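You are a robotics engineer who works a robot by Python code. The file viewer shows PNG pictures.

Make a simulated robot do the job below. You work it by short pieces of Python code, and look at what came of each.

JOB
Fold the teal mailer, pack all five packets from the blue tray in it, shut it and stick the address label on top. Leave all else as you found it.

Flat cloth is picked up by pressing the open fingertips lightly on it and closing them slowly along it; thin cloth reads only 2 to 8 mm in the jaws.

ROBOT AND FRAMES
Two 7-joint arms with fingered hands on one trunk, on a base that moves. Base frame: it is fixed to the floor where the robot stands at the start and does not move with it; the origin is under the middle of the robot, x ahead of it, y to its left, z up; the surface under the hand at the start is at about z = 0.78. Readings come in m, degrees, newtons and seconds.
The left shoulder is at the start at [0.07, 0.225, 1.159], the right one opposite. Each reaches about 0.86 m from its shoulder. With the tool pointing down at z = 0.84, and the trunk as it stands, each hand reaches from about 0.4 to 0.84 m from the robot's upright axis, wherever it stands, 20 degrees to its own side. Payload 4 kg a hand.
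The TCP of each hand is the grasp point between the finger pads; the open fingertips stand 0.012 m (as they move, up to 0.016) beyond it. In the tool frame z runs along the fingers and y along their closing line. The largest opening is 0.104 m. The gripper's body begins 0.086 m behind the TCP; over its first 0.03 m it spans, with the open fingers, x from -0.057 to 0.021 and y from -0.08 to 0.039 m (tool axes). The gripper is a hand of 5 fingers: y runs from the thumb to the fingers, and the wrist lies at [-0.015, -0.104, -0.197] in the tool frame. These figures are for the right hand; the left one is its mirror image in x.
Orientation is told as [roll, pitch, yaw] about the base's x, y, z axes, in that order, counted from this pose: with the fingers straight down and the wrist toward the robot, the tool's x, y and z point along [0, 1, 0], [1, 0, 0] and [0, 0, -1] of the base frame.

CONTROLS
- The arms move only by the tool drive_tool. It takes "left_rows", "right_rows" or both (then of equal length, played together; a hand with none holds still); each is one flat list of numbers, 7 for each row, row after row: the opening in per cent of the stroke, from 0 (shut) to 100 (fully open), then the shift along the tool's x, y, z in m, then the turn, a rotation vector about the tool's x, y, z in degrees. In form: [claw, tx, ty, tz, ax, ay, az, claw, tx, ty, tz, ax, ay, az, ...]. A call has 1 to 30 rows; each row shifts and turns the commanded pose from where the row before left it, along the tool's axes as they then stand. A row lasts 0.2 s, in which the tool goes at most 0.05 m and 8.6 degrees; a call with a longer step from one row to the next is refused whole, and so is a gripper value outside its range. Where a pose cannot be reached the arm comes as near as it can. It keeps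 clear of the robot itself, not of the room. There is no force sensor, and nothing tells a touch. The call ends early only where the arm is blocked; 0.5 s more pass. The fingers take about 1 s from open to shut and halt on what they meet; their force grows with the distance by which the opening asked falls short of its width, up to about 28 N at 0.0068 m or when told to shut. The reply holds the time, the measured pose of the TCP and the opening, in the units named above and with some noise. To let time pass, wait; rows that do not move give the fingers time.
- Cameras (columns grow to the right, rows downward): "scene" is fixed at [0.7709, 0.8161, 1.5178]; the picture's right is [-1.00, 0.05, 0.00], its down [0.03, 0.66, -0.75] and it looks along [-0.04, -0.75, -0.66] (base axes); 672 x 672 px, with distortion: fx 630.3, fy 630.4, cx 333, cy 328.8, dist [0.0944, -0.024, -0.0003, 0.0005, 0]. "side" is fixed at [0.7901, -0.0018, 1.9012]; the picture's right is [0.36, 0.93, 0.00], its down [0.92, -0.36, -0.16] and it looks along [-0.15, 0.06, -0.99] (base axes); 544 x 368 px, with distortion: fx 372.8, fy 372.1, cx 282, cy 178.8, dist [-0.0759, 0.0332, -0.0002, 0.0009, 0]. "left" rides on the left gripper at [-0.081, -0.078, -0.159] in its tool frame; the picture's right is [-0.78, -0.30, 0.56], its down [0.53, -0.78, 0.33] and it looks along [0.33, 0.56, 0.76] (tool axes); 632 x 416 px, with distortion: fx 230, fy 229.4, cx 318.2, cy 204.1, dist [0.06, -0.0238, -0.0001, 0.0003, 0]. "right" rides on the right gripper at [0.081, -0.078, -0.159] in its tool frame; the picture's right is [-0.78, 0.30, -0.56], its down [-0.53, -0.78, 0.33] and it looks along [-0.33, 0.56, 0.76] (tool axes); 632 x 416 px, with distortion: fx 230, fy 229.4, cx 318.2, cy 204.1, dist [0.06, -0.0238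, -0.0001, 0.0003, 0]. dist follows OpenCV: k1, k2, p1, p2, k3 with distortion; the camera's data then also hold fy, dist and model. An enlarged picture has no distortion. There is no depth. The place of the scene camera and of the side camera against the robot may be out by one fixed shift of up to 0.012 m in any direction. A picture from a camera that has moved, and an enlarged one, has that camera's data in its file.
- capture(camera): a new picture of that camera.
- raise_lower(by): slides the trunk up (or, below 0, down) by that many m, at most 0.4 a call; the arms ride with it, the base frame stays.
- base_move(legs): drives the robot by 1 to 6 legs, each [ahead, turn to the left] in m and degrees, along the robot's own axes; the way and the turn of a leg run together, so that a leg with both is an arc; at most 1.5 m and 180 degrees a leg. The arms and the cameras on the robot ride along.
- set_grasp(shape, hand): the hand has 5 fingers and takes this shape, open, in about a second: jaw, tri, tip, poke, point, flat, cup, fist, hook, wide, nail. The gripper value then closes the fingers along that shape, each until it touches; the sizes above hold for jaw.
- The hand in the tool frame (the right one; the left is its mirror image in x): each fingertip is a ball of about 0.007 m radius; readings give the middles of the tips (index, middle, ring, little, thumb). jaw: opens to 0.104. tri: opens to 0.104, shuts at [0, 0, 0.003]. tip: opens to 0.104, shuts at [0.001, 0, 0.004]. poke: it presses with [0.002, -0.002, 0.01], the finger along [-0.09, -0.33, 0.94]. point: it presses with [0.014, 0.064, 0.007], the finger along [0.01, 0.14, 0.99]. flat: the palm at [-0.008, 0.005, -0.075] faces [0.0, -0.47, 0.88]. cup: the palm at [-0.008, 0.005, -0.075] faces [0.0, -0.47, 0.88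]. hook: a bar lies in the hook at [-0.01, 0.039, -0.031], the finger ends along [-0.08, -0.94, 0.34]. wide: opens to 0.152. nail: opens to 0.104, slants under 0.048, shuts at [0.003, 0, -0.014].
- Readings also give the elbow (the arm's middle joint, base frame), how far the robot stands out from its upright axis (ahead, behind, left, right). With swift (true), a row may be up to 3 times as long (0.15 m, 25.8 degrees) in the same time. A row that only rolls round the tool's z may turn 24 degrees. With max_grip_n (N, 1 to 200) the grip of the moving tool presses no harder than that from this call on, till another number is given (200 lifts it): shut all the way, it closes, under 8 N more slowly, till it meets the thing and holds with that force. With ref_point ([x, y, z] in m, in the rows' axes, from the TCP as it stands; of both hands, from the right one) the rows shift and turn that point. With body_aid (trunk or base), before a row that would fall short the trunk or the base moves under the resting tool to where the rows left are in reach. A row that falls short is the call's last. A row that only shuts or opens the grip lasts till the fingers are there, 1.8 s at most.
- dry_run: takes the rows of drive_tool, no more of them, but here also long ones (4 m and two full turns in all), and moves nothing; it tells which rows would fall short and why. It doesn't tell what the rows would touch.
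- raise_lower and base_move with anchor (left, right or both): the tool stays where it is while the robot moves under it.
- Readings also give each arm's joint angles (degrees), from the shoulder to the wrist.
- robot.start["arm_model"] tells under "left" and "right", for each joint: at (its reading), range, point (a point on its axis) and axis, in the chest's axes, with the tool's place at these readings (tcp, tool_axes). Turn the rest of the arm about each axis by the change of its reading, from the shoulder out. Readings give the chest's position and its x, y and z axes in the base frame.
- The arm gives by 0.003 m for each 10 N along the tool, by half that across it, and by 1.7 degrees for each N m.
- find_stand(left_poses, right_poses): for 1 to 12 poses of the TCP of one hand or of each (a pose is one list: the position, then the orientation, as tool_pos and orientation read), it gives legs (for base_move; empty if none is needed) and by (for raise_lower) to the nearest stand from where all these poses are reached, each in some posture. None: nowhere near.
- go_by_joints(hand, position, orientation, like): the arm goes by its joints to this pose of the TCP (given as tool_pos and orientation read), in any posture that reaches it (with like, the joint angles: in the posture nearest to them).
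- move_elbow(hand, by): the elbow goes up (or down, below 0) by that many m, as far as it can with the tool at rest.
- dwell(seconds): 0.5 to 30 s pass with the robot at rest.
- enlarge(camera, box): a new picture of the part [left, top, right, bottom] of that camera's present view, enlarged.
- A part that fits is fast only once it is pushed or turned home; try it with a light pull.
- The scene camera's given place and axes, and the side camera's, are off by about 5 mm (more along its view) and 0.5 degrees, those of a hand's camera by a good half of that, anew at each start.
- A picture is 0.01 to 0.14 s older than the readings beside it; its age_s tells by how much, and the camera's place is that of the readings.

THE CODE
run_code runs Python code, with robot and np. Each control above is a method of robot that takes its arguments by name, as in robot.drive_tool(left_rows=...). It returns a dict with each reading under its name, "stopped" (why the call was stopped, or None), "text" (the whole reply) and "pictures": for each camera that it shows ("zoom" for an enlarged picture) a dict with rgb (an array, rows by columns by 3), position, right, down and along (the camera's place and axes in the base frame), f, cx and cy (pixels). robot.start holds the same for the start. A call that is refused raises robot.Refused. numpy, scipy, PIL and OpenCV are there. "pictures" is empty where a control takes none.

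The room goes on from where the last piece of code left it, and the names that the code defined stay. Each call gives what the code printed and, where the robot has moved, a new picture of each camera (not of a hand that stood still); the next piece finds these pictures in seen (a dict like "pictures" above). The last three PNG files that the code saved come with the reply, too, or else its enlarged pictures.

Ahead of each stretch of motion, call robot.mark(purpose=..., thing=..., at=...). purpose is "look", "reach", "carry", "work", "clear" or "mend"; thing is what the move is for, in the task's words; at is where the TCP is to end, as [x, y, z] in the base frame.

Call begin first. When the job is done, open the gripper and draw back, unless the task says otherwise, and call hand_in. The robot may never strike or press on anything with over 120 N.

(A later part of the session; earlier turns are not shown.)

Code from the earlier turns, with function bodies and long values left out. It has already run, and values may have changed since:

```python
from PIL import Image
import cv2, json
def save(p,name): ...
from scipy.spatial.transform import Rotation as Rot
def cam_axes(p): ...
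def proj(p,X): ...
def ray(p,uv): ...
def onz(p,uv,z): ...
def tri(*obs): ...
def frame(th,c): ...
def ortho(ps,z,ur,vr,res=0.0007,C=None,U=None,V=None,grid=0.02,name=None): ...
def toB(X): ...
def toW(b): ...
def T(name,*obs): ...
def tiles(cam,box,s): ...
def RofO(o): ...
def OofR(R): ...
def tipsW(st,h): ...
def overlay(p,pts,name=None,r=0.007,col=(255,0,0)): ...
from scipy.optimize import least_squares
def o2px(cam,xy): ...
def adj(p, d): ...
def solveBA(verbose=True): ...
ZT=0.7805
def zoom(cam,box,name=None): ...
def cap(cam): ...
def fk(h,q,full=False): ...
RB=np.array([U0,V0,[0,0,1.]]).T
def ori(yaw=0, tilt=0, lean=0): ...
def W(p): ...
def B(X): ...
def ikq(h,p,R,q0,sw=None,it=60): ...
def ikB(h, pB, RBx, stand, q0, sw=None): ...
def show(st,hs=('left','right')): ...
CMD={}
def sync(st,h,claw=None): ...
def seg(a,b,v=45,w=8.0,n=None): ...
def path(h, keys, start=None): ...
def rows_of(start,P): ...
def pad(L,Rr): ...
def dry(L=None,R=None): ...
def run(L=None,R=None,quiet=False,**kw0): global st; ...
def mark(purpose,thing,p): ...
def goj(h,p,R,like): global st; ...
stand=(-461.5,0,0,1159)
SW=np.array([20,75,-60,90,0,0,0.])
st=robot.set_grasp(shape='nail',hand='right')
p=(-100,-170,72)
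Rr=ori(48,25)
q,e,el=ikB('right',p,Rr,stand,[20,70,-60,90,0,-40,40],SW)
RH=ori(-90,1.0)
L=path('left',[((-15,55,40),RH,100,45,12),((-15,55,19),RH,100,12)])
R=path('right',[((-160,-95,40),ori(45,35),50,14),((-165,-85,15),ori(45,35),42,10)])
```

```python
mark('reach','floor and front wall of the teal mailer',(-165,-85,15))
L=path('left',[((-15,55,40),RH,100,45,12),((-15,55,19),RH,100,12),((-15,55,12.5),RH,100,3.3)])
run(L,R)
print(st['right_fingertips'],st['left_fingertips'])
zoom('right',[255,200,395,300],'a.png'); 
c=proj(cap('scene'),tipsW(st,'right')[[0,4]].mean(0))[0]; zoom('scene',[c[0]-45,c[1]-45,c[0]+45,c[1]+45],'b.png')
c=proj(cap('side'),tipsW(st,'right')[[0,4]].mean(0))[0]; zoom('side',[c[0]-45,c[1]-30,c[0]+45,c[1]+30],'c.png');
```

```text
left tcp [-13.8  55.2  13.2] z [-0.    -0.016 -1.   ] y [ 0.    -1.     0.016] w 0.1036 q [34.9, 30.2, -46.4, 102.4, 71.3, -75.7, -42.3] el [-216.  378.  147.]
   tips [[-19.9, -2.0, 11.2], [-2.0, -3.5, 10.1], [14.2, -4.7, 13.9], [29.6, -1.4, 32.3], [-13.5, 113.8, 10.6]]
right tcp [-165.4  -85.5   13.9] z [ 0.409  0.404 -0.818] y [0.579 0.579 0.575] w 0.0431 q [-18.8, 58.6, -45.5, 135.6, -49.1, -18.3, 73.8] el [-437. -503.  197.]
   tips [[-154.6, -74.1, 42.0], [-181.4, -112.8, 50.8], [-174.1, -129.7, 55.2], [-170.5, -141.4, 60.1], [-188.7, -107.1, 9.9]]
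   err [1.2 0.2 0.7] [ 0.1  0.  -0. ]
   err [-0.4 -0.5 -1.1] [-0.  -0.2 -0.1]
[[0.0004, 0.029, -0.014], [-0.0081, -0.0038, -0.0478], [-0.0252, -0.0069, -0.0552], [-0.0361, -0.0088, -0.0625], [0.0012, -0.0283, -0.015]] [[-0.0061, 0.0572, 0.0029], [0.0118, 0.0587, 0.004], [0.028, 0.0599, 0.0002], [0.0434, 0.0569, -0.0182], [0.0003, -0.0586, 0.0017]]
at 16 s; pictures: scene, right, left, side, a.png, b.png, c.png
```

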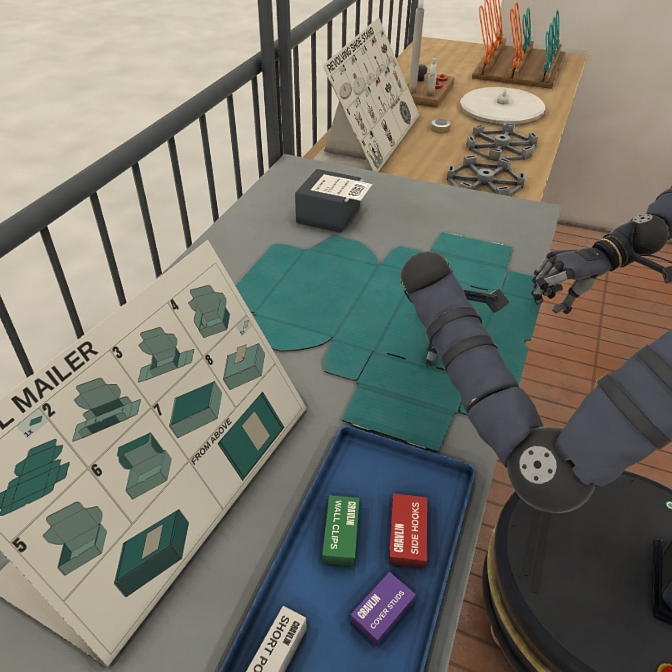

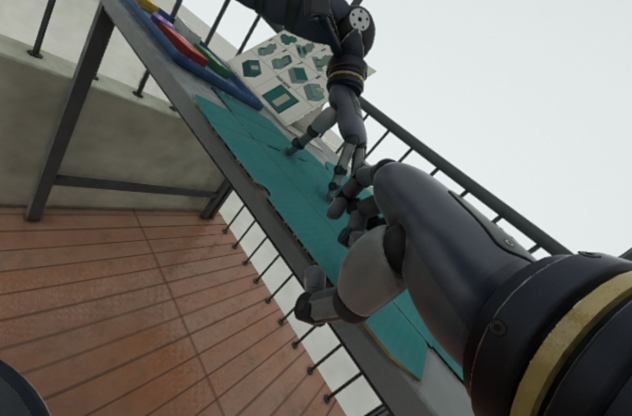

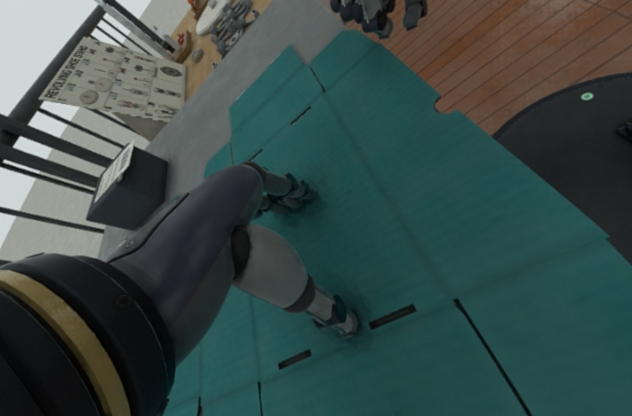

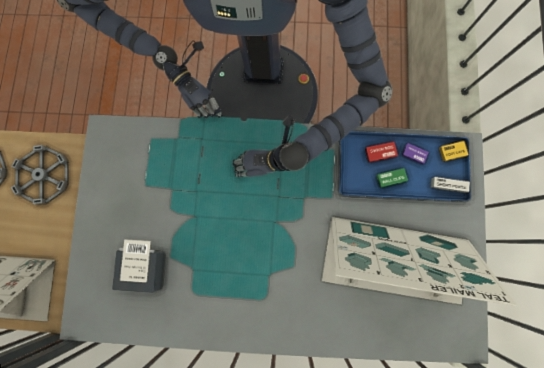

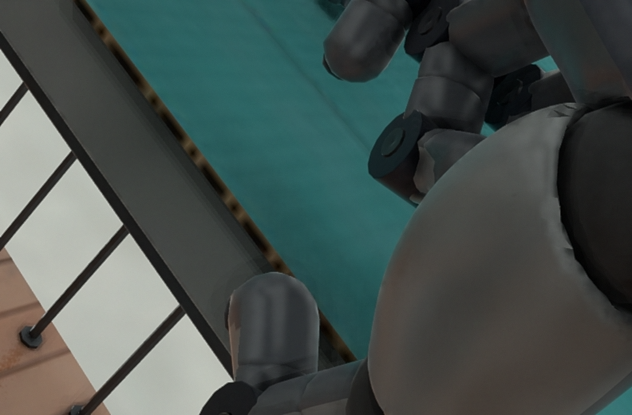

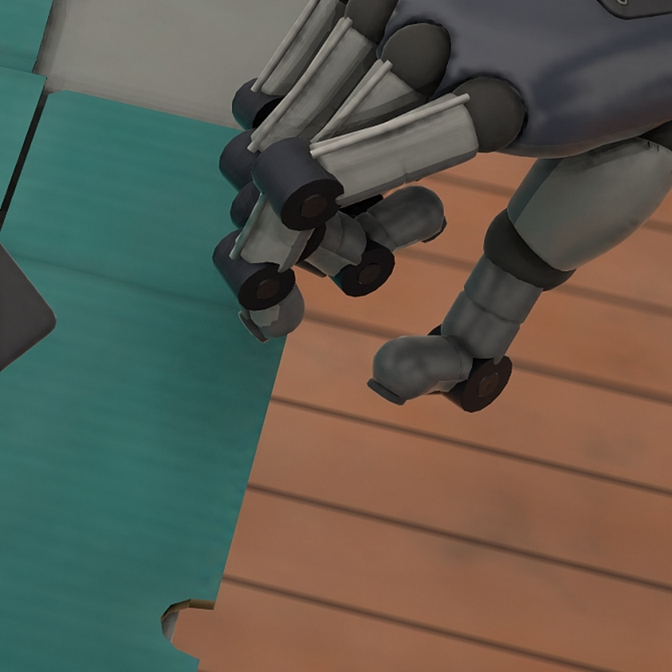

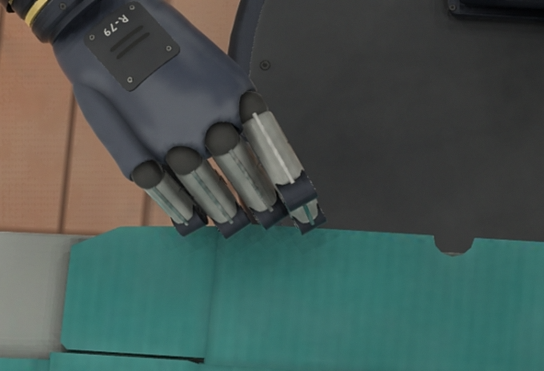

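```python
def Hrot(pt,ax,ang):
    M=np.eye(4);M[:3,:3]=Rot.from_rotvec(np.array(ax,float)*np.radians(ang)).as_matrix();M[:3,3]=np.array(pt)-M[:3,:3]@np.array(pt);return M
BOX=dict(u=0,v=0,yaw=0,front=0,back=0,lid=0,tuck=0,eFR=0,eFL=0,eBR=0,eBL=0,sR=0,sL=0,r1R=0,r2R=0,r1L=0,r2L=0,dR=0,dL=0)
ZH=1.5
def panels(b):
    G=Hrot((0,0,0),(0,0,1),b['yaw']);G[:3,3]+=[b['u'],b['v'],0]
    P={}
    P['base']=(G,[(-81.5,-127.5),(81.5,-127.5),(81.5,127.5),(-81.5,127.5)])
    F=G@Hrot((-81.5,0,ZH),(0,1,0),b['front']);P['front']=(F,[(-81.5,-125.5),(-159.5,-125.5),(-159.5,-10),(-149,0),(-159.5,10),(-159.5,125.5),(-81.5,125.5)])
    K=G@Hrot((81.5,0,ZH),(0,-1,0),b['back']);P['back']=(K,[(81.5,-125.5),(160,-125.5),(160,125.5),(81.5,125.5)])
    Ld=K@Hrot((160,0,ZH),(0,-1,0),b['lid']);P['lid']=(Ld,[(160,-118),(319,-118),(319,118),(160,118)])
    P['tuck']=(Ld@Hrot((319,0,ZH),(0,-1,0),b['tuck']),[(319,-113),(372,-113),(386,-107),(392,-93),(392,93),(386,107),(372,113),(319,113)])
    for n,s in(('R',-1),('L',1)):
        ear=[(85,125.5),(85,199),(88,202.5),(141.5,202.5),(154,177),(158,125.5)]
        P['eF'+n]=(F@Hrot((0,s*125.5,ZH),(s,0,0),b['eF'+n]),[(-a,s*c) for a,c in ear])
        P['eB'+n]=(K@Hrot((0,s*125.5,ZH),(s,0,0),b['eB'+n]),[(a,s*c) for a,c in ear])
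        P['d'+n]=(Ld@Hrot((0,s*118,ZH),(s,0,0),b['d'+n]),[(a,s*c) for a,c in [(162,118),(165,133),(175,148),(197,168),(229,186.5),(288,186.5),(313,118)]])
        S=G@Hrot((0,s*127.5,ZH),(s,0,0),b['s'+n]);P['s'+n]=(S,[(-82.5,s*127.5),(-82.5,s*206),(82.5,s*206),(82.5,s*127.5)])
        S1=S@Hrot((0,s*206,ZH),(s,0,0),b['r1'+n]);S2=S1@Hrot((0,s*214,ZH),(s,0,0),b['r2'+n])
        P['i'+n]=(S2,[(a,s*c) for a,c in [(-79,214),(-76,289),(-58,289),(-56,292),(-30,292),(-28,289),(28,289),(30,292),(56,292),(58,289),(76,289),(79,214)]])
    return P
def ppt(b,name,a,c,z=ZH): return (panels(b)[name][0]@np.array([a,c,z,1.]))[:3]
def WW(P): P=np.array(P,float).reshape(-1,3).copy(); P[:,2]+=ZT*1000; return toW(P/1000)
def draw(p,b=None,name=None,only=None,tips=True,z=ZH):
    b=BOX if b is None else b
    im=np.ascontiguousarray(np.asarray(p['rgb']).astype(np.uint8)).copy(); o,A=cam_axes(p)
    for k,(M,pl) in panels(b).items():
        if only and k not in only: continue
        Q=np.array([(M@np.array([a,c,z,1.]))[:3] for a,c in pl+[pl[0]]])
        Q=np.vstack([np.linspace(Q[i],Q[i+1],8) for i in range(len(Q)-1)]); X=WW(Q)
        cc=(X-o)@A.T; ok=(cc[:,2]>0.02)&(np.hypot(cc[:,0],cc[:,1])<1.75*cc[:,2]); uv=proj(p,X)
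        for i in range(len(uv)-1):
            if ok[i] and ok[i+1]: cv2.line(im,tuple(int(x) for x in uv[i]*8),tuple(int(x) for x in uv[i+1]*8),(255,230,0),1,cv2.LINE_AA,3)
    if tips:
        for h in('left','right'):
            for X in tipsW(st,h):
                d=(X-o)@A[2]
                if d>0.03: uv=proj(p,X)[0]; cv2.circle(im,(int(uv[0]),int(uv[1])),max(1,int(0.007*p['f']/d)),(255,0,0),1,cv2.LINE_AA)
    if name: Image.fromarray(im).save(name)
    return im
def look(cam,pB,half,name=None,model=True,b=None,only=None):
    p=cap(cam); X=W(pB); c=proj(p,X)[0]; H,Wd=p['rgb'].shape[:2]; d=(X-p['position'])@p['along']
    hy=half/1000*p['f']/d; hx=hy*Wd/H; hx=min(hx,Wd/2);hy=min(hy,H/2)
    cx=np.clip(c[0],hx,Wd-hx);cy=np.clip(c[1],hy,H-hy)
    z=zoom(cam,[cx-hx,cy-hy,cx+hx,cy+hy])
    if name:
        if model: draw(z,b,name,only)
        else: save(z,name)
    return z
draw(zoom('right',[200,100,440,390]),name='a.png',z=3);draw(zoom('left',[250,20,632,416]),name='b.png',z=3);z=look('scene',(-160,-90,10),70,'c.png')
```

```text
at 16 s; pictures: a.png, b.png, c.png
```

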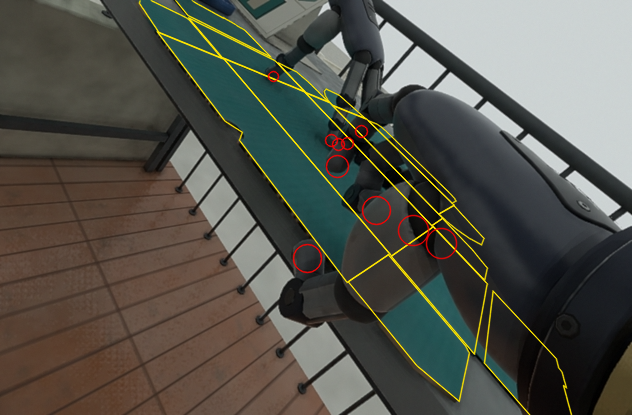

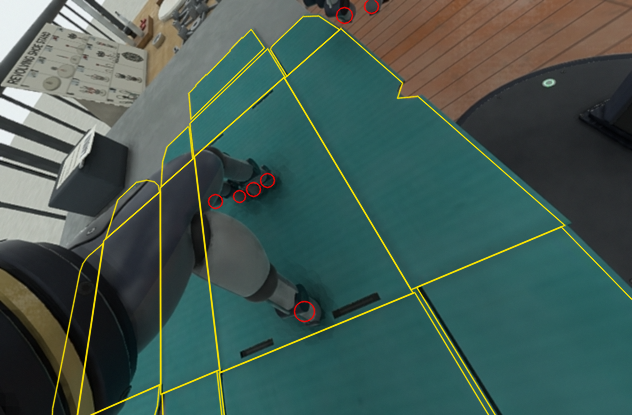

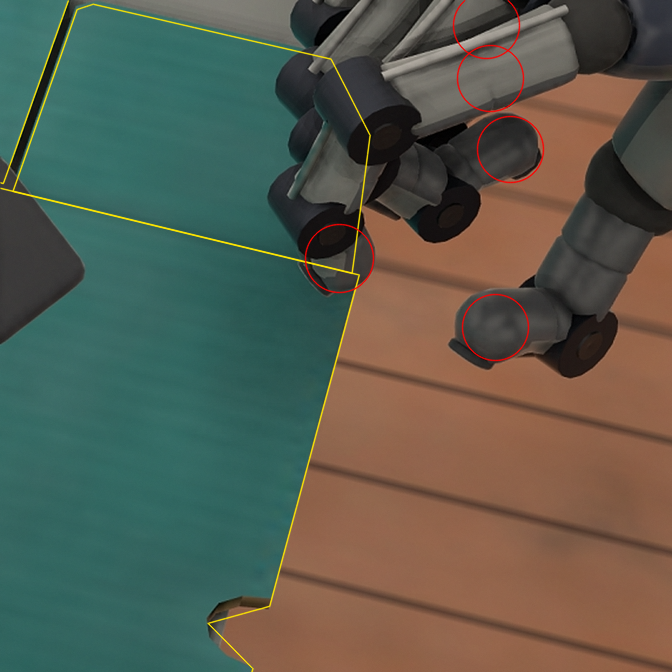

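```python
def tcp(tip,R,off): return np.array(tip,float)-R@np.array(off,float)
OT=(1.2,-28.3,-15.0); Rf=ori(45,35)
def fw(phi,s,v=-90,d=9.5):
    a=np.radians(phi); return (-81.5-s*np.cos(a)-d*np.sin(a),v,1.5+s*np.sin(a)-d*np.cos(a))
mark('work','front wall of the teal mailer',tcp(fw(120,66),Rf,OT))
L=path('left',[((-15,55,9.5),None,None,2)])
keys=[(tcp((-174,-97,-12.5),Rf,OT),Rf,42,14),(tcp((-161.5,-90,-12.5),Rf,OT),Rf,42,8)]
for phi,s in [(0,80),(7,79),(15,77),(25,74),(35,71),(47,68),(60,66),(73,66),(86,66),(98,66),(108,66),(116,66),(120,66),(120,66)]: keys.append((tcp(fw(phi,s),Rf,OT),Rf,42,30))
R=path('right',keys); dry(L,R); run(L,R); print(st['left_fingertips'],st['right_fingertips'])
b=dict(BOX,front=120); look('scene',(-60,-60,40),130,'a.png',b=b,only=['front','eFR','eFL','base']); look('side',(0,0,40),170,'b.png',b=b,only=['front','eFR','eFL','base']);
```

```text
dry 19 rows: every row is in reach
left fingertips at the last pose, as now bent (base frame): [[0.511, -0.047, 0.789], [0.526, -0.055, 0.788], [0.541, -0.063, 0.792], [0.556, -0.067, 0.811], [0.566, 0.056, 0.788]]
right fingertips at the last pose, as now bent (base frame): [[0.487, -0.095, 0.876], [0.447, -0.12, 0.884], [0.446, -0.138, 0.889], [0.445, -0.15, 0.894], [0.441, -0.112, 0.843]]
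left tcp [-13.4  55.2  12.8] z [ 0.004 -0.023 -1.   ] y [ 0.002 -1.     0.023] w 0.1038 q [34.5, 30.3, -46.2, 102.4, 71.4, -75.2, -42.6] el [-213.  378.  144.]
   tips [[-19.4, -2.0, 11.2], [-2.0, -3.1, 9.7], [14.7, -4.6, 14.1], [30.1, -1.2, 32.4], [-13.2, 113.8, 9.8]]
right tcp [-33.6 -67.8  66. ] z [ 0.409  0.404 -0.818] y [0.579 0.579 0.575] w 0.0438 q [23.0, 57.0, -61.9, 129.2, -7.7, -24.0, 56.7] el [-307. -490.  205.]
   tips [[-22.8, -56.4, 94.1], [-49.6, -95.1, 102.9], [-42.4, -112.0, 107.3], [-38.7, -123.8, 112.2], [-57.5, -89.9, 61.0]]
   err [1.6 0.2 3.3] [-0.3 -0.2  0.1]
   err [-0.2  0.5 -1.4] [-0.  -0.2 -0.1]
[[-0.0061, 0.0572, 0.0029], [0.0113, 0.0582, 0.0045], [0.028, 0.0599, 0.0002], [0.0434, 0.0569, -0.0182], [0.0003, -0.0586, 0.0017]] [[0.0004, 0.029, -0.014], [-0.0081, -0.0038, -0.0478], [-0.0252, -0.0069, -0.0552], [-0.0361, -0.0088, -0.0625], [0.0013, -0.0295, -0.0146]]
at 21 s; pictures: scene, right, side, a.png, b.png
```

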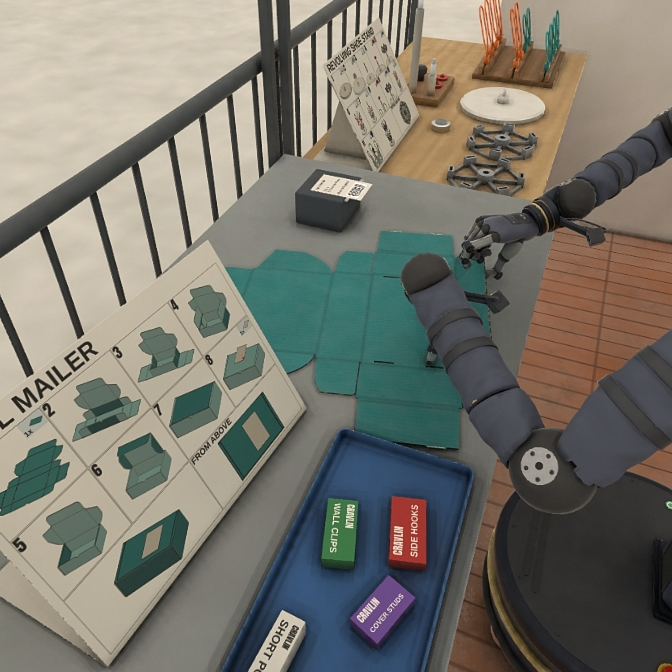

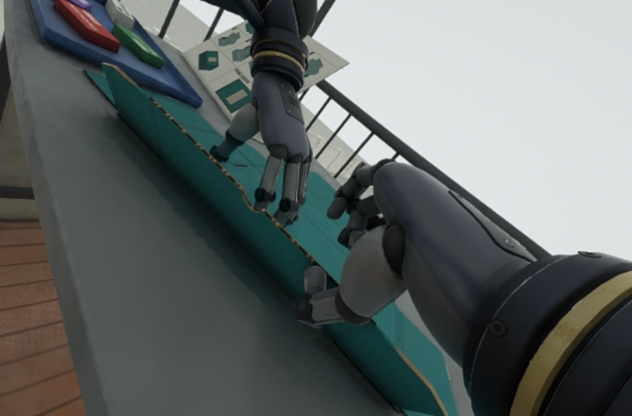

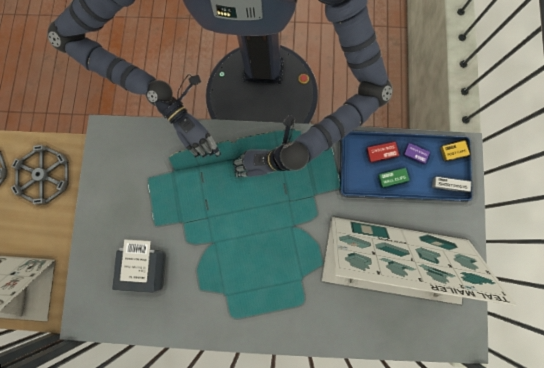

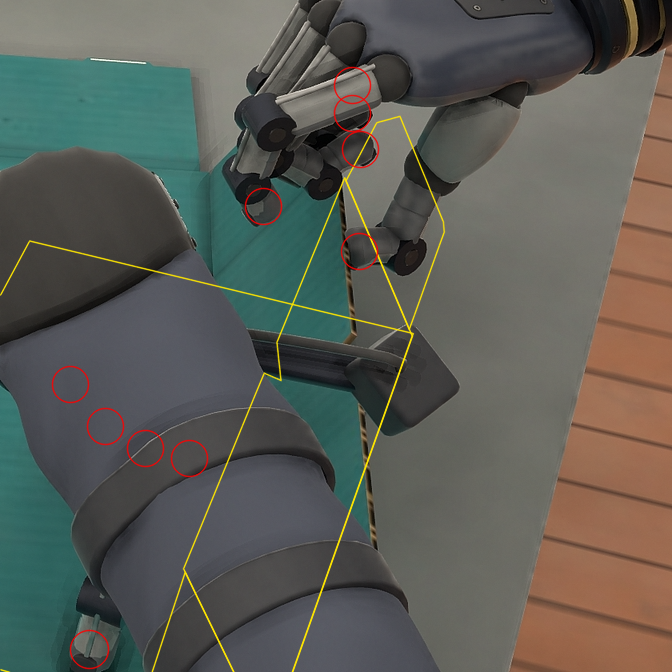

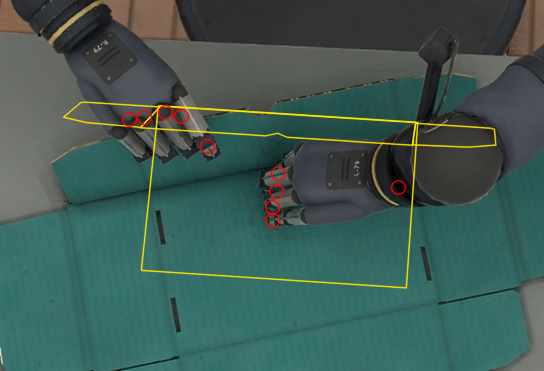

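```python
Td=tiles('side',[130,100,480,330],90)
ortho(Td,0.7835,(-0.2,0.47),(-0.35,0.45),res=0.0007,grid=0.02,name='a.png')
zoom('right',[240,200,400,340],'b.png'); l=cap('left'); save(zoom('left',[230,0,632,416]),'c.png')
```

```text
at 21 s; pictures: a.png, b.png, c.png
```

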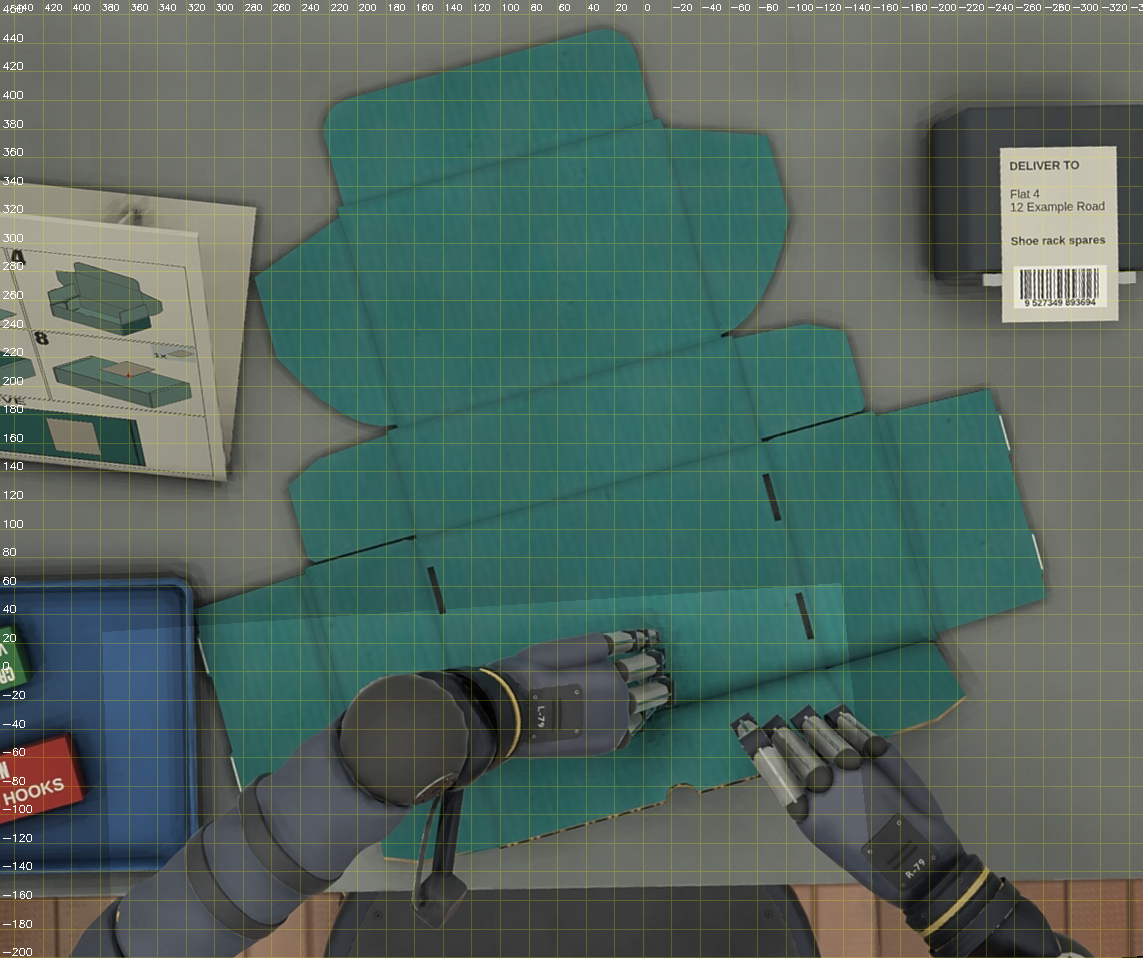

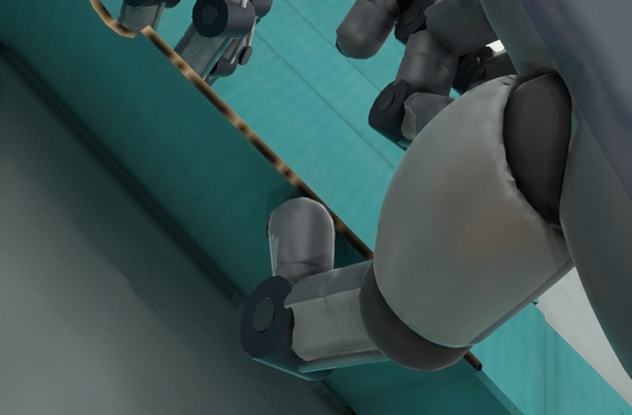

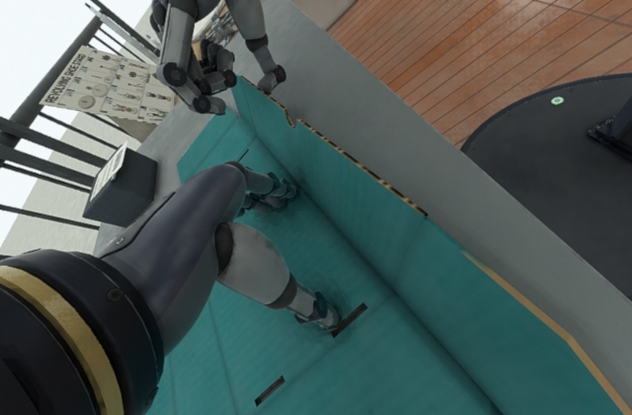

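```python
def Rz(a): return Rot.from_euler('z',a,degrees=True).as_matrix()
def carry(h,b0,b1,n,z=None):
    p,R,c=CMD[h]; loc=Rz(-b0[2])@(p-np.array([b0[0],b0[1],0])); Rl=Rz(-b0[2])@R; out=[]
    for k in range(1,n+1):
        f=k/n; f=f*f*(3-2*f); b=np.array(b0)+(np.array(b1)-np.array(b0))*f
        out.append((Rz(b[2])@loc+np.array([b[0],b[1],0]),Rz(b[2])@Rl,c))
    return out
mark('mend','teal mailer',(-50,44,10))
L=[CMD['left']]*2+carry('left',(48.5,16,15.5),(0,-10,0),9)
R=path('right',[(tcp((-152,-85,58),Rf,OT),Rf,42,16)])
dry(L,R); run(L,R); print(st['left_fingertips'],st['right_fingertips'])
Td=tiles('side',[130,100,400,330],90)
ortho(Td,0.7835,(-0.2,0.47),(-0.35,0.45),res=0.0007,grid=0.02,name='a.png');
```

```text
dry 11 rows: every row is in reach
left fingertips at the last pose, as now bent (base frame): [[0.462, -0.032, 0.789], [0.475, -0.043, 0.788], [0.487, -0.055, 0.792], [0.5, -0.062, 0.811], [0.543, 0.053, 0.788]]
right fingertips at the last pose, as now bent (base frame): [[0.402, -0.05, 0.871], [0.363, -0.075, 0.879], [0.362, -0.093, 0.884], [0.361, -0.105, 0.889], [0.357, -0.067, 0.838]]
left tcp [-49.1  44.5  12.8] z [-0.004 -0.028 -1.   ] y [-0.259 -0.966  0.028] w 0.0949 q [35.8, 29.4, -49.2, 103.2, 77.2, -80.3, -52.9] el [-210.  373.  143.]
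   tips [[-71.3, -10.3, 11.6], [-53.9, -15.9, 10.1], [-37.6, -20.6, 14.4], [-21.8, -21.1, 32.7], [-34.6, 101.1, 10.6]]
right tcp [-127.2  -63.1   62.4] z [ 0.409  0.404 -0.818] y [0.579 0.579 0.575] w 0.0438 q [2.7, 59.6, -57.6, 141.0, -26.8, -29.0, 61.5] el [-373. -499.  198.]
   tips [[-116.4, -51.7, 90.5], [-143.2, -90.3, 99.3], [-135.9, -107.2, 103.7], [-132.3, -119.0, 108.6], [-151.5, -84.6, 57.8]]
   err [ 1.7 -0.   3.3] [-0.6 -0.   0.5]
   err [1.5 0.3 0.5] [-0.  -0.2 -0.1]
[[-0.0073, 0.0586, 0.0028], [0.011, 0.0595, 0.0044], [0.028, 0.0599, 0.0002], [0.0434, 0.0569, -0.0182], [-0.0006, -0.0585, 0.0006]] [[0.0004, 0.029, -0.014], [-0.0081, -0.0038, -0.0478], [-0.0252, -0.0069, -0.0552], [-0.0361, -0.0088, -0.0625], [0.0019, -0.0292, -0.0149]]
at 24 s; pictures: scene, right, left, side, a.png
```

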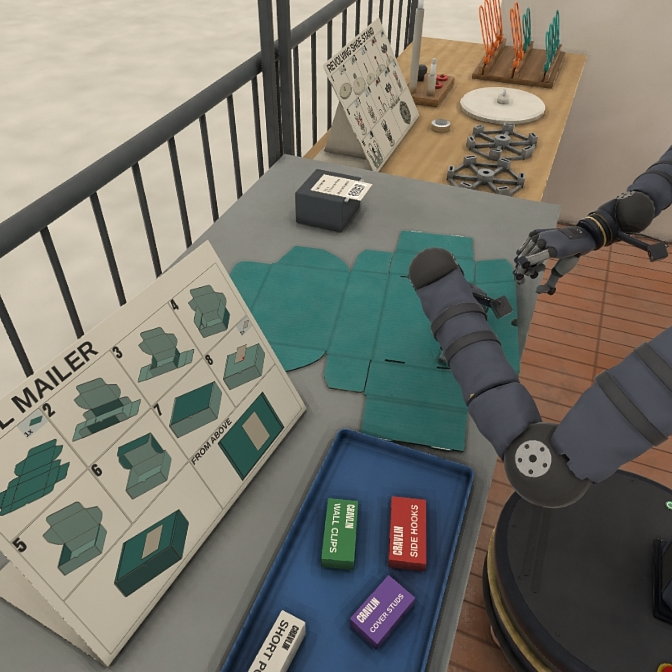

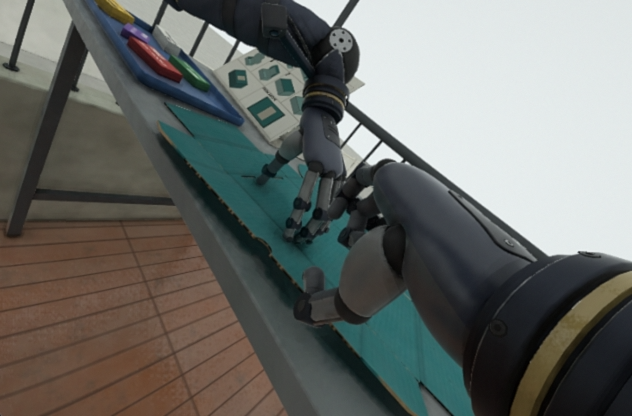

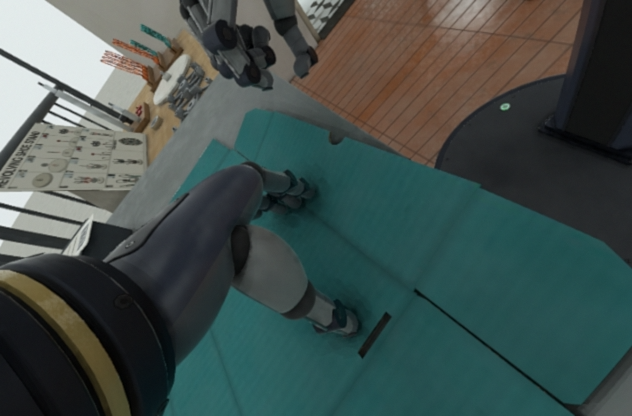

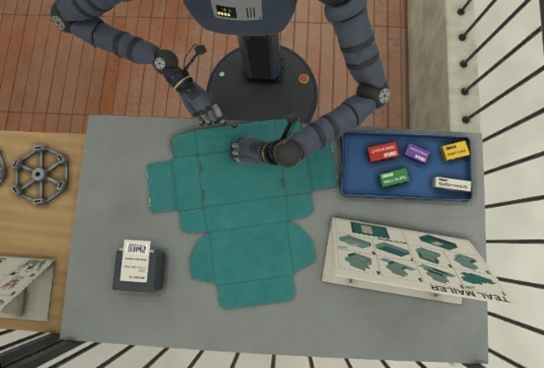

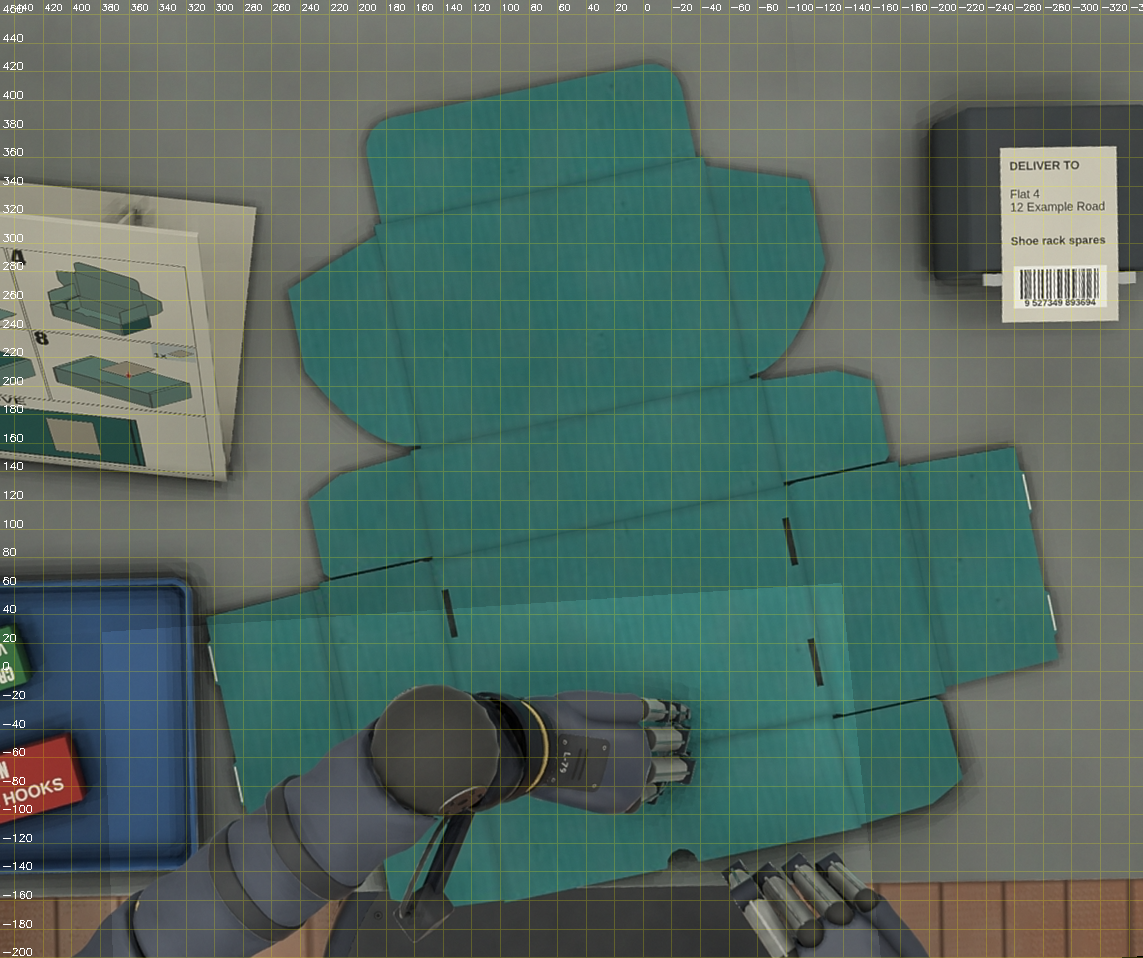

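```python
s1=look('side',(-80,-60,10),110,'a.png',model=False); r1=zoom('right',[140,100,440,416],'b.png'); l1=zoom('left',[230,90,632,416],'c.png')
def o2b(x,y): return np.array([470-y*0.7,450-x*0.7])
obs=[((43.3,121.7),o2b(450,613)),((43.3,-121.7),o2b(790,541)),((-43.3,-121.7),o2b(815,662)),((161,118),o2b(420,447)),((161,-118),o2b(751,377)),((76,-289),o2b(1014,447)),((-76,-289),o2b(1058,660))]
def fitpose(obs):
    f=lambda x: np.concatenate([(Rz(x[2])[:2,:2]@np.array(a)+x[:2]-b) for a,b in obs]); s=least_squares(f,[0,0,0.]); print(s.x,np.abs(s.fun).max()); return s.x
x=fitpose(obs); BOX.update(u=x[0],v=x[1],yaw=x[2])
def loc(p,b=None):
    b=BOX if b is None else b; return Rz(-b['yaw'])@(np.array(p,float)-np.array([b['u'],b['v'],0]))
def glo(p,b=None):
    b=BOX if b is None else b; return Rz(b['yaw'])@np.array(p,float)+np.array([b['u'],b['v'],0])
print([np.round(loc(t),1) for t in B(tipsW(st,'left'))])
```

```text
[23.8013  7.3935 11.7836] 0.5942392866957675
[array([-96.7,   2.1,  11.6]), array([-80.8,  -6.9,  10.1]), array([-65.8, -14.8,  14.4]), array([-50.5, -18.6,  32.7]), array([-38. , 103.7,  10.6])]
at 26 s; pictures: a.png, b.png, c.png
```

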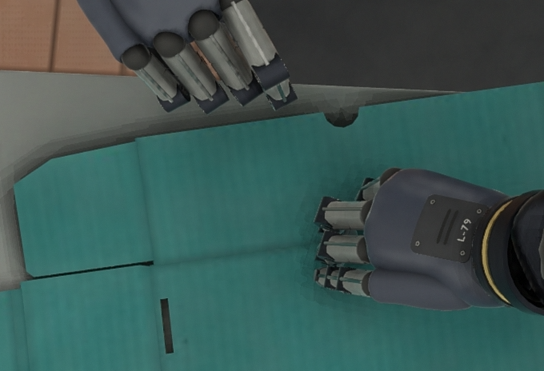

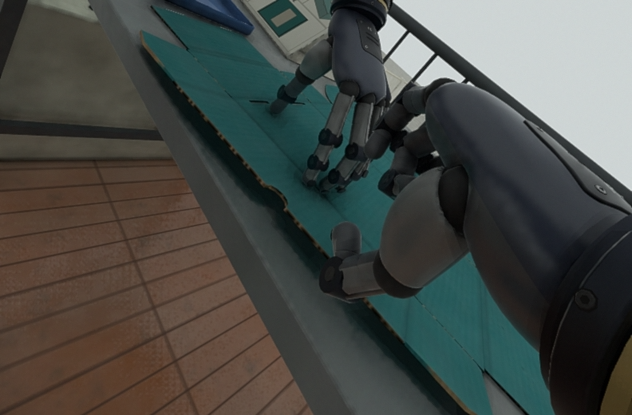

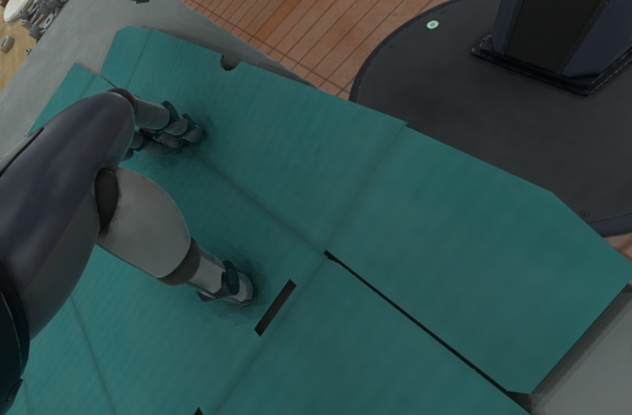

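```python
def fitang(obs,free,b=None):
    # obs: (picture, pixel, panel, a, c[, z])
    b=dict(BOX if b is None else b)
    def f(x):
        bb=dict(b,**dict(zip(free,x))); r=[]
        for o in obs:
            p=o[0]; X=WW(ppt(bb,o[2],o[3],o[4],o[5] if len(o)>5 else ZH))[0]; d=(X-p['position'])@p['along']
            r+=list((proj(p,X)[0]-np.array(o[1]))*d/p['f']*1000)
        return np.array(r)
    s=least_squares(f,[b[k] for k in free]); print(dict(zip(free,np.round(s.x,1))),'res mm',np.round(s.fun,1)); return dict(zip(free,s.x))
fitang([(s1,(135,139),'front',-159.5,-125.5,3),(r1,(141,33),'eFL',-141.5,202.5,3),(l1,(406,121),'front',-159.5,125.5,3),(l1,(552,191),'eFL',-154,177,3)],['front'])
print(robot.capture(camera='side').keys())
```

```text
{'front': np.float64(9.2)} res mm [ 0.5 -1.1  0.7 -1.3 -0.6  2.2 -2.6  1.5]
dict_keys(['stopped', 'text', 'taken', 'pictures'])
at 28 s; pictures: none, as the robot has not moved
```

```python
def oriL(yaw=0,tilt=0,lean=0,b=None): return Rz((BOX if b is None else b)['yaw'])@ori(yaw,tilt,lean)
RH=oriL(-90,0.7); ph=glo((-13,52,0))
mark('mend','floor of the teal mailer',ph+[0,0,6])
p0=CMD['left'][0]
L=path('left',[(p0+[6,0,16],None,100,16),(ph+[0,0,22],RH,100,30),(ph+[0,0,14],RH,100,8),(ph+[0,0,5.5],RH,100,4.5)])
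dry(L); run(L); print(st['left_fingertips'])
s1=look('side',(-80,-60,10),110,'a.png',model=False); r1=zoom('right',[140,100,440,416],'b.png'); l1=zoom('left',[230,20,632,416],'c.png')
```

```text
dry 9 rows: every row is in reach
left fingertips at the last pose, as now bent (base frame): [[0.538, -0.053, 0.784], [0.553, -0.063, 0.784], [0.569, -0.068, 0.788], [0.585, -0.068, 0.807], [0.569, 0.055, 0.785]]
left tcp [ 1.3 56.  11.2] z [ 0.011 -0.026 -1.   ] y [ 0.206 -0.978  0.028] w 0.0948 q [33.0, 30.4, -45.1, 103.8, 64.4, -71.1, -31.4] el [-222.  380.  139.]
   tips [[7.8, -3.0, 9.5], [23.9, 0.3, 10.5], [41.0, 3.2, 12.8], [55.3, 9.8, 31.2], [-11.4, 113.1, 9.0]]
   err [0.8 0.3 5.7] [-0.8 -0.5  0.1]
[[-0.0058, 0.059, 0.0033], [0.0107, 0.0591, 0.0024], [0.028, 0.0599, 0.0002], [0.0434, 0.0569, -0.0182], [-0.0006, -0.0585, 0.0006]]
at 31 s; pictures: scene, left, side, a.png, b.png, c.png
```

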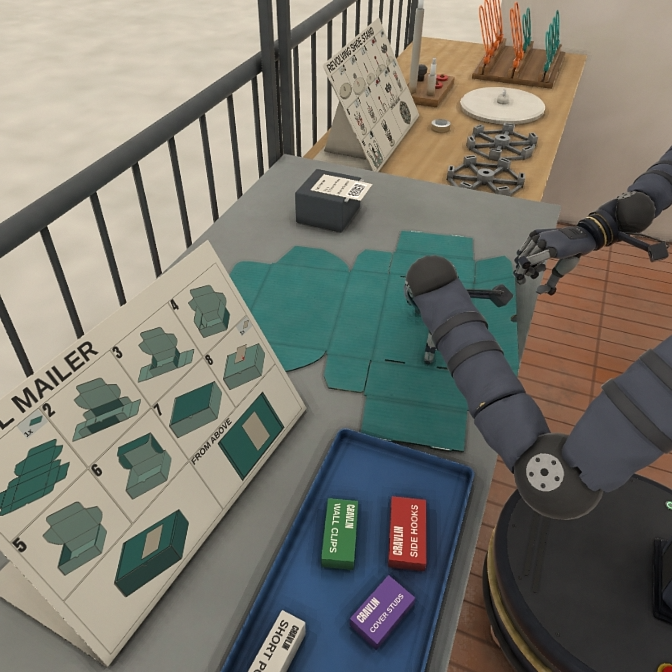

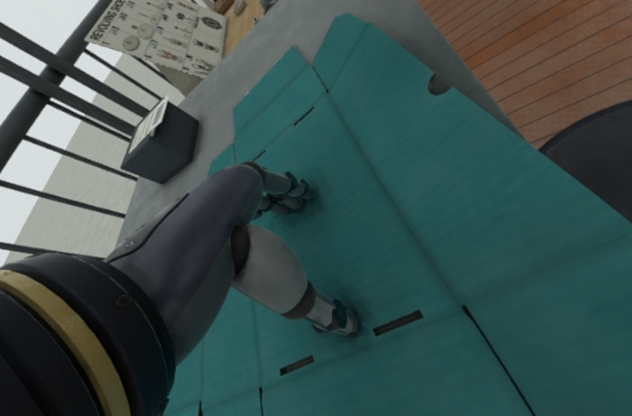

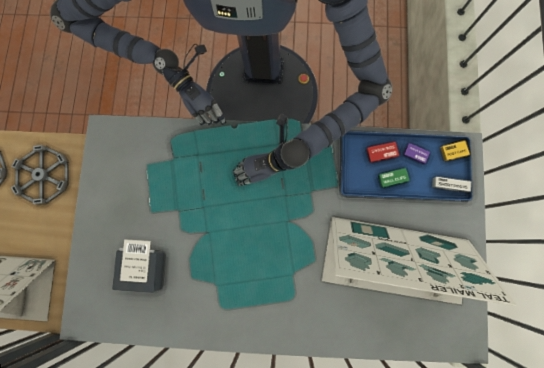

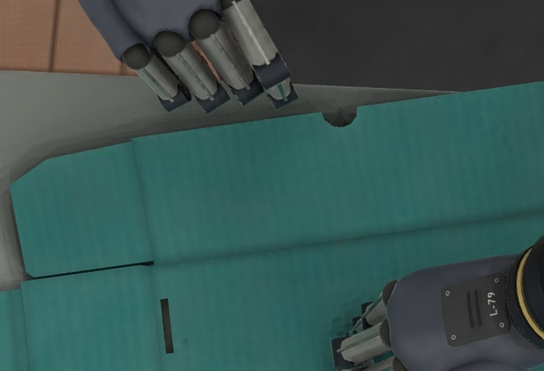

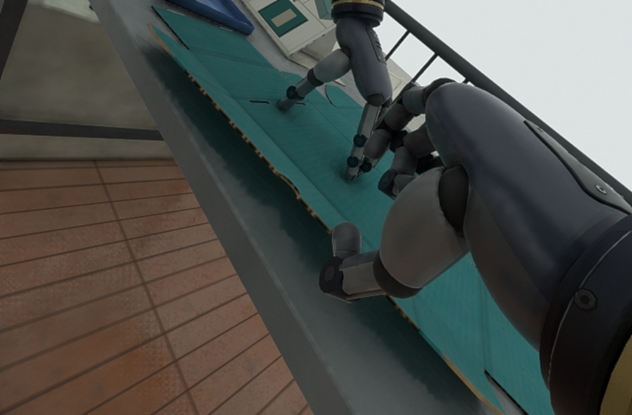

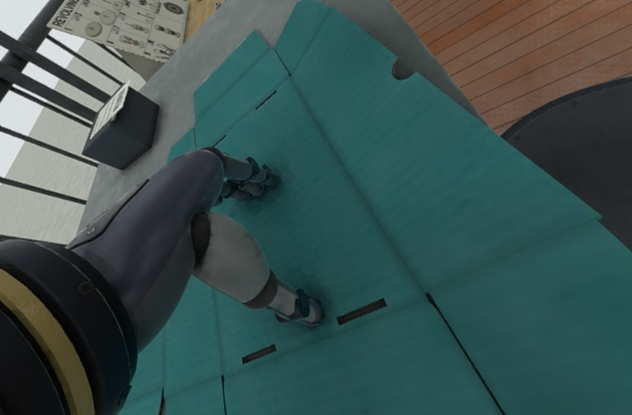

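```python
BOX.update(fitang([(s1,(132,138),'front',-159.5,-125.5,3),(r1,(150,25),'eFL',-141.5,202.5,3),(l1,(603,221),'front',-159.5,125.5,3)],['front']))
sz=look('scene',(-150,-84,65),45,'a.png',model=False)
rz=zoom('right',[280,250,360,335],'b.png')
def toolc(X,h): return (np.array(X)-np.array(st[h+'_tool_pos']))@RofO(st[h+'_orientation'])*1000
def onplane(p,uv,h,x=0):
    o,v=ray(p,uv); Rm=RofO(st[h+'_orientation']); n=Rm[:,0]; t=((np.array(st[h+'_tool_pos'])+n*x/1000-o)@n)/(v@n); return toolc(o+t*v,h)
```

```text
{'front': np.float64(18.6)} res mm [-0.3 -0.9 -1.7 -1.6 -1.4 -0.7]
at 33 s; pictures: a.png, b.png
```

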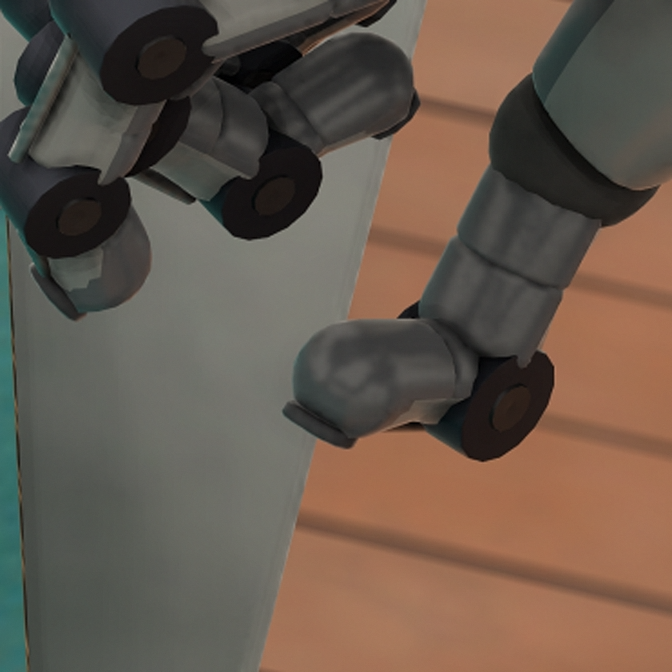

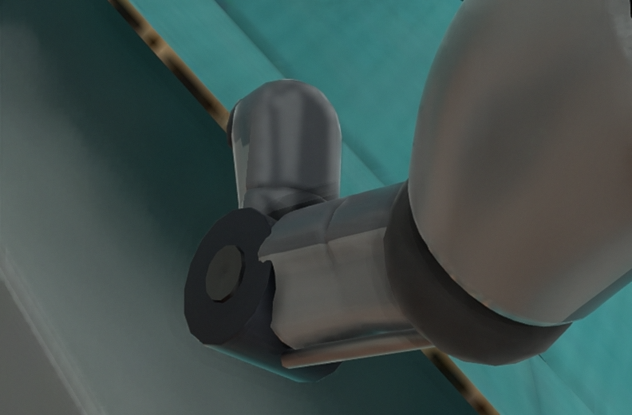

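```python
X,e=tri((sz,(510,405)),(rz,(223,272))); print('IP cap',toolc(X,'right'),e)
X,e=tri((sz,(352,378)),(rz,(287,135))); print('tip',toolc(X,'right'),e)
for nm,uv,x in [('nail front',(285,410),2),('idx DIP',(79,217),8),('idx PIP',(161,56),8),('mid DIP',(275,192),-1),('idx nail',(80,318),2),('idx tip',(105,262),0)]: print(nm,onplane(sz,uv,'right',x))
```

```text
IP cap [  8.1418 -51.4638 -23.6254] [0.00037809888884436416, 0.0003780988888443117]
tip [  1.4493 -29.6961 -16.019 ] [0.00014614105871196996, 0.00014614105871191808]
nail front [  2.     -21.9933  -8.5005]
idx DIP [  8.      45.6065 -20.6908]
idx PIP [  8.      53.4582 -43.3102]
mid DIP [ -1.       5.8303 -32.7839]
idx nail [ 2.     24.3679 -7.6177]
idx tip [  0.      25.1783 -15.0736]
at 33 s; pictures: none, as the robot has not moved
```

```python
OT=(1.2,-28.8,-15.0)
cF=-88
keys=[(tcp(glo((-172,cF-6,22)),oriL(38,22),OT),oriL(38,22),42,18),(tcp(glo((-165,cF-3,13)),oriL(38,20),OT),oriL(38,20),42,10)]
for phi,s,tl in [(16.5,69,20),(26,68,21),(38,66,23),(51,64,25),(65,62,28),(79,60,31),(92,59,33),(104,58,35),(113,57,35),(118,56.5,35),(118,56.5,35)]:
    Rk=oriL(38,tl); keys.append((tcp(glo(fw(phi,s,cF)),Rk,OT),Rk,42,30))
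R=path('right',keys); t=dry(None,R)
if 'every row' in t:
    mark('work','front wall of the teal mailer',R[-1][0]); run(None,R); print(st['right_fingertips'])
    b=dict(BOX,front=118); look('side',(20,0,40),190,'a.png',b=b,only=['front','eFR','eFL','base','sR','iR']); draw(zoom('right',[100,50,440,416]),b,'b.png',only=['front','eFR','eFL','base'])
```

```text
dry 17 rows: every row is in reach
right fingertips at the last pose, as now bent (base frame): [[0.518, -0.109, 0.869], [0.48, -0.137, 0.877], [0.481, -0.154, 0.882], [0.481, -0.166, 0.887], [0.473, -0.128, 0.836]]
right tcp [ -0.7 -67.9  62. ] z [ 0.37   0.438 -0.819] y [0.531 0.624 0.574] w 0.0438 q [33.6, 56.4, -67.6, 121.2, 6.0, -15.5, 48.2] el [-275. -490.  218.]
   tips [[9.2, -55.6, 90.1], [-14.2, -96.4, 99.0], [-5.6, -112.6, 103.2], [-1.0, -124.1, 108.1], [-22.4, -92.0, 58.0]]
   err [-2.1  0.   1.9] [ 0.1  0.1 -0.1]
[[0.0004, 0.029, -0.014], [-0.0081, -0.0038, -0.0478], [-0.0252, -0.0069, -0.0552], [-0.0361, -0.0088, -0.0625], [0.0009, -0.0289, -0.0153]]
at 39 s; pictures: scene, right, left, side, a.png, b.png
```

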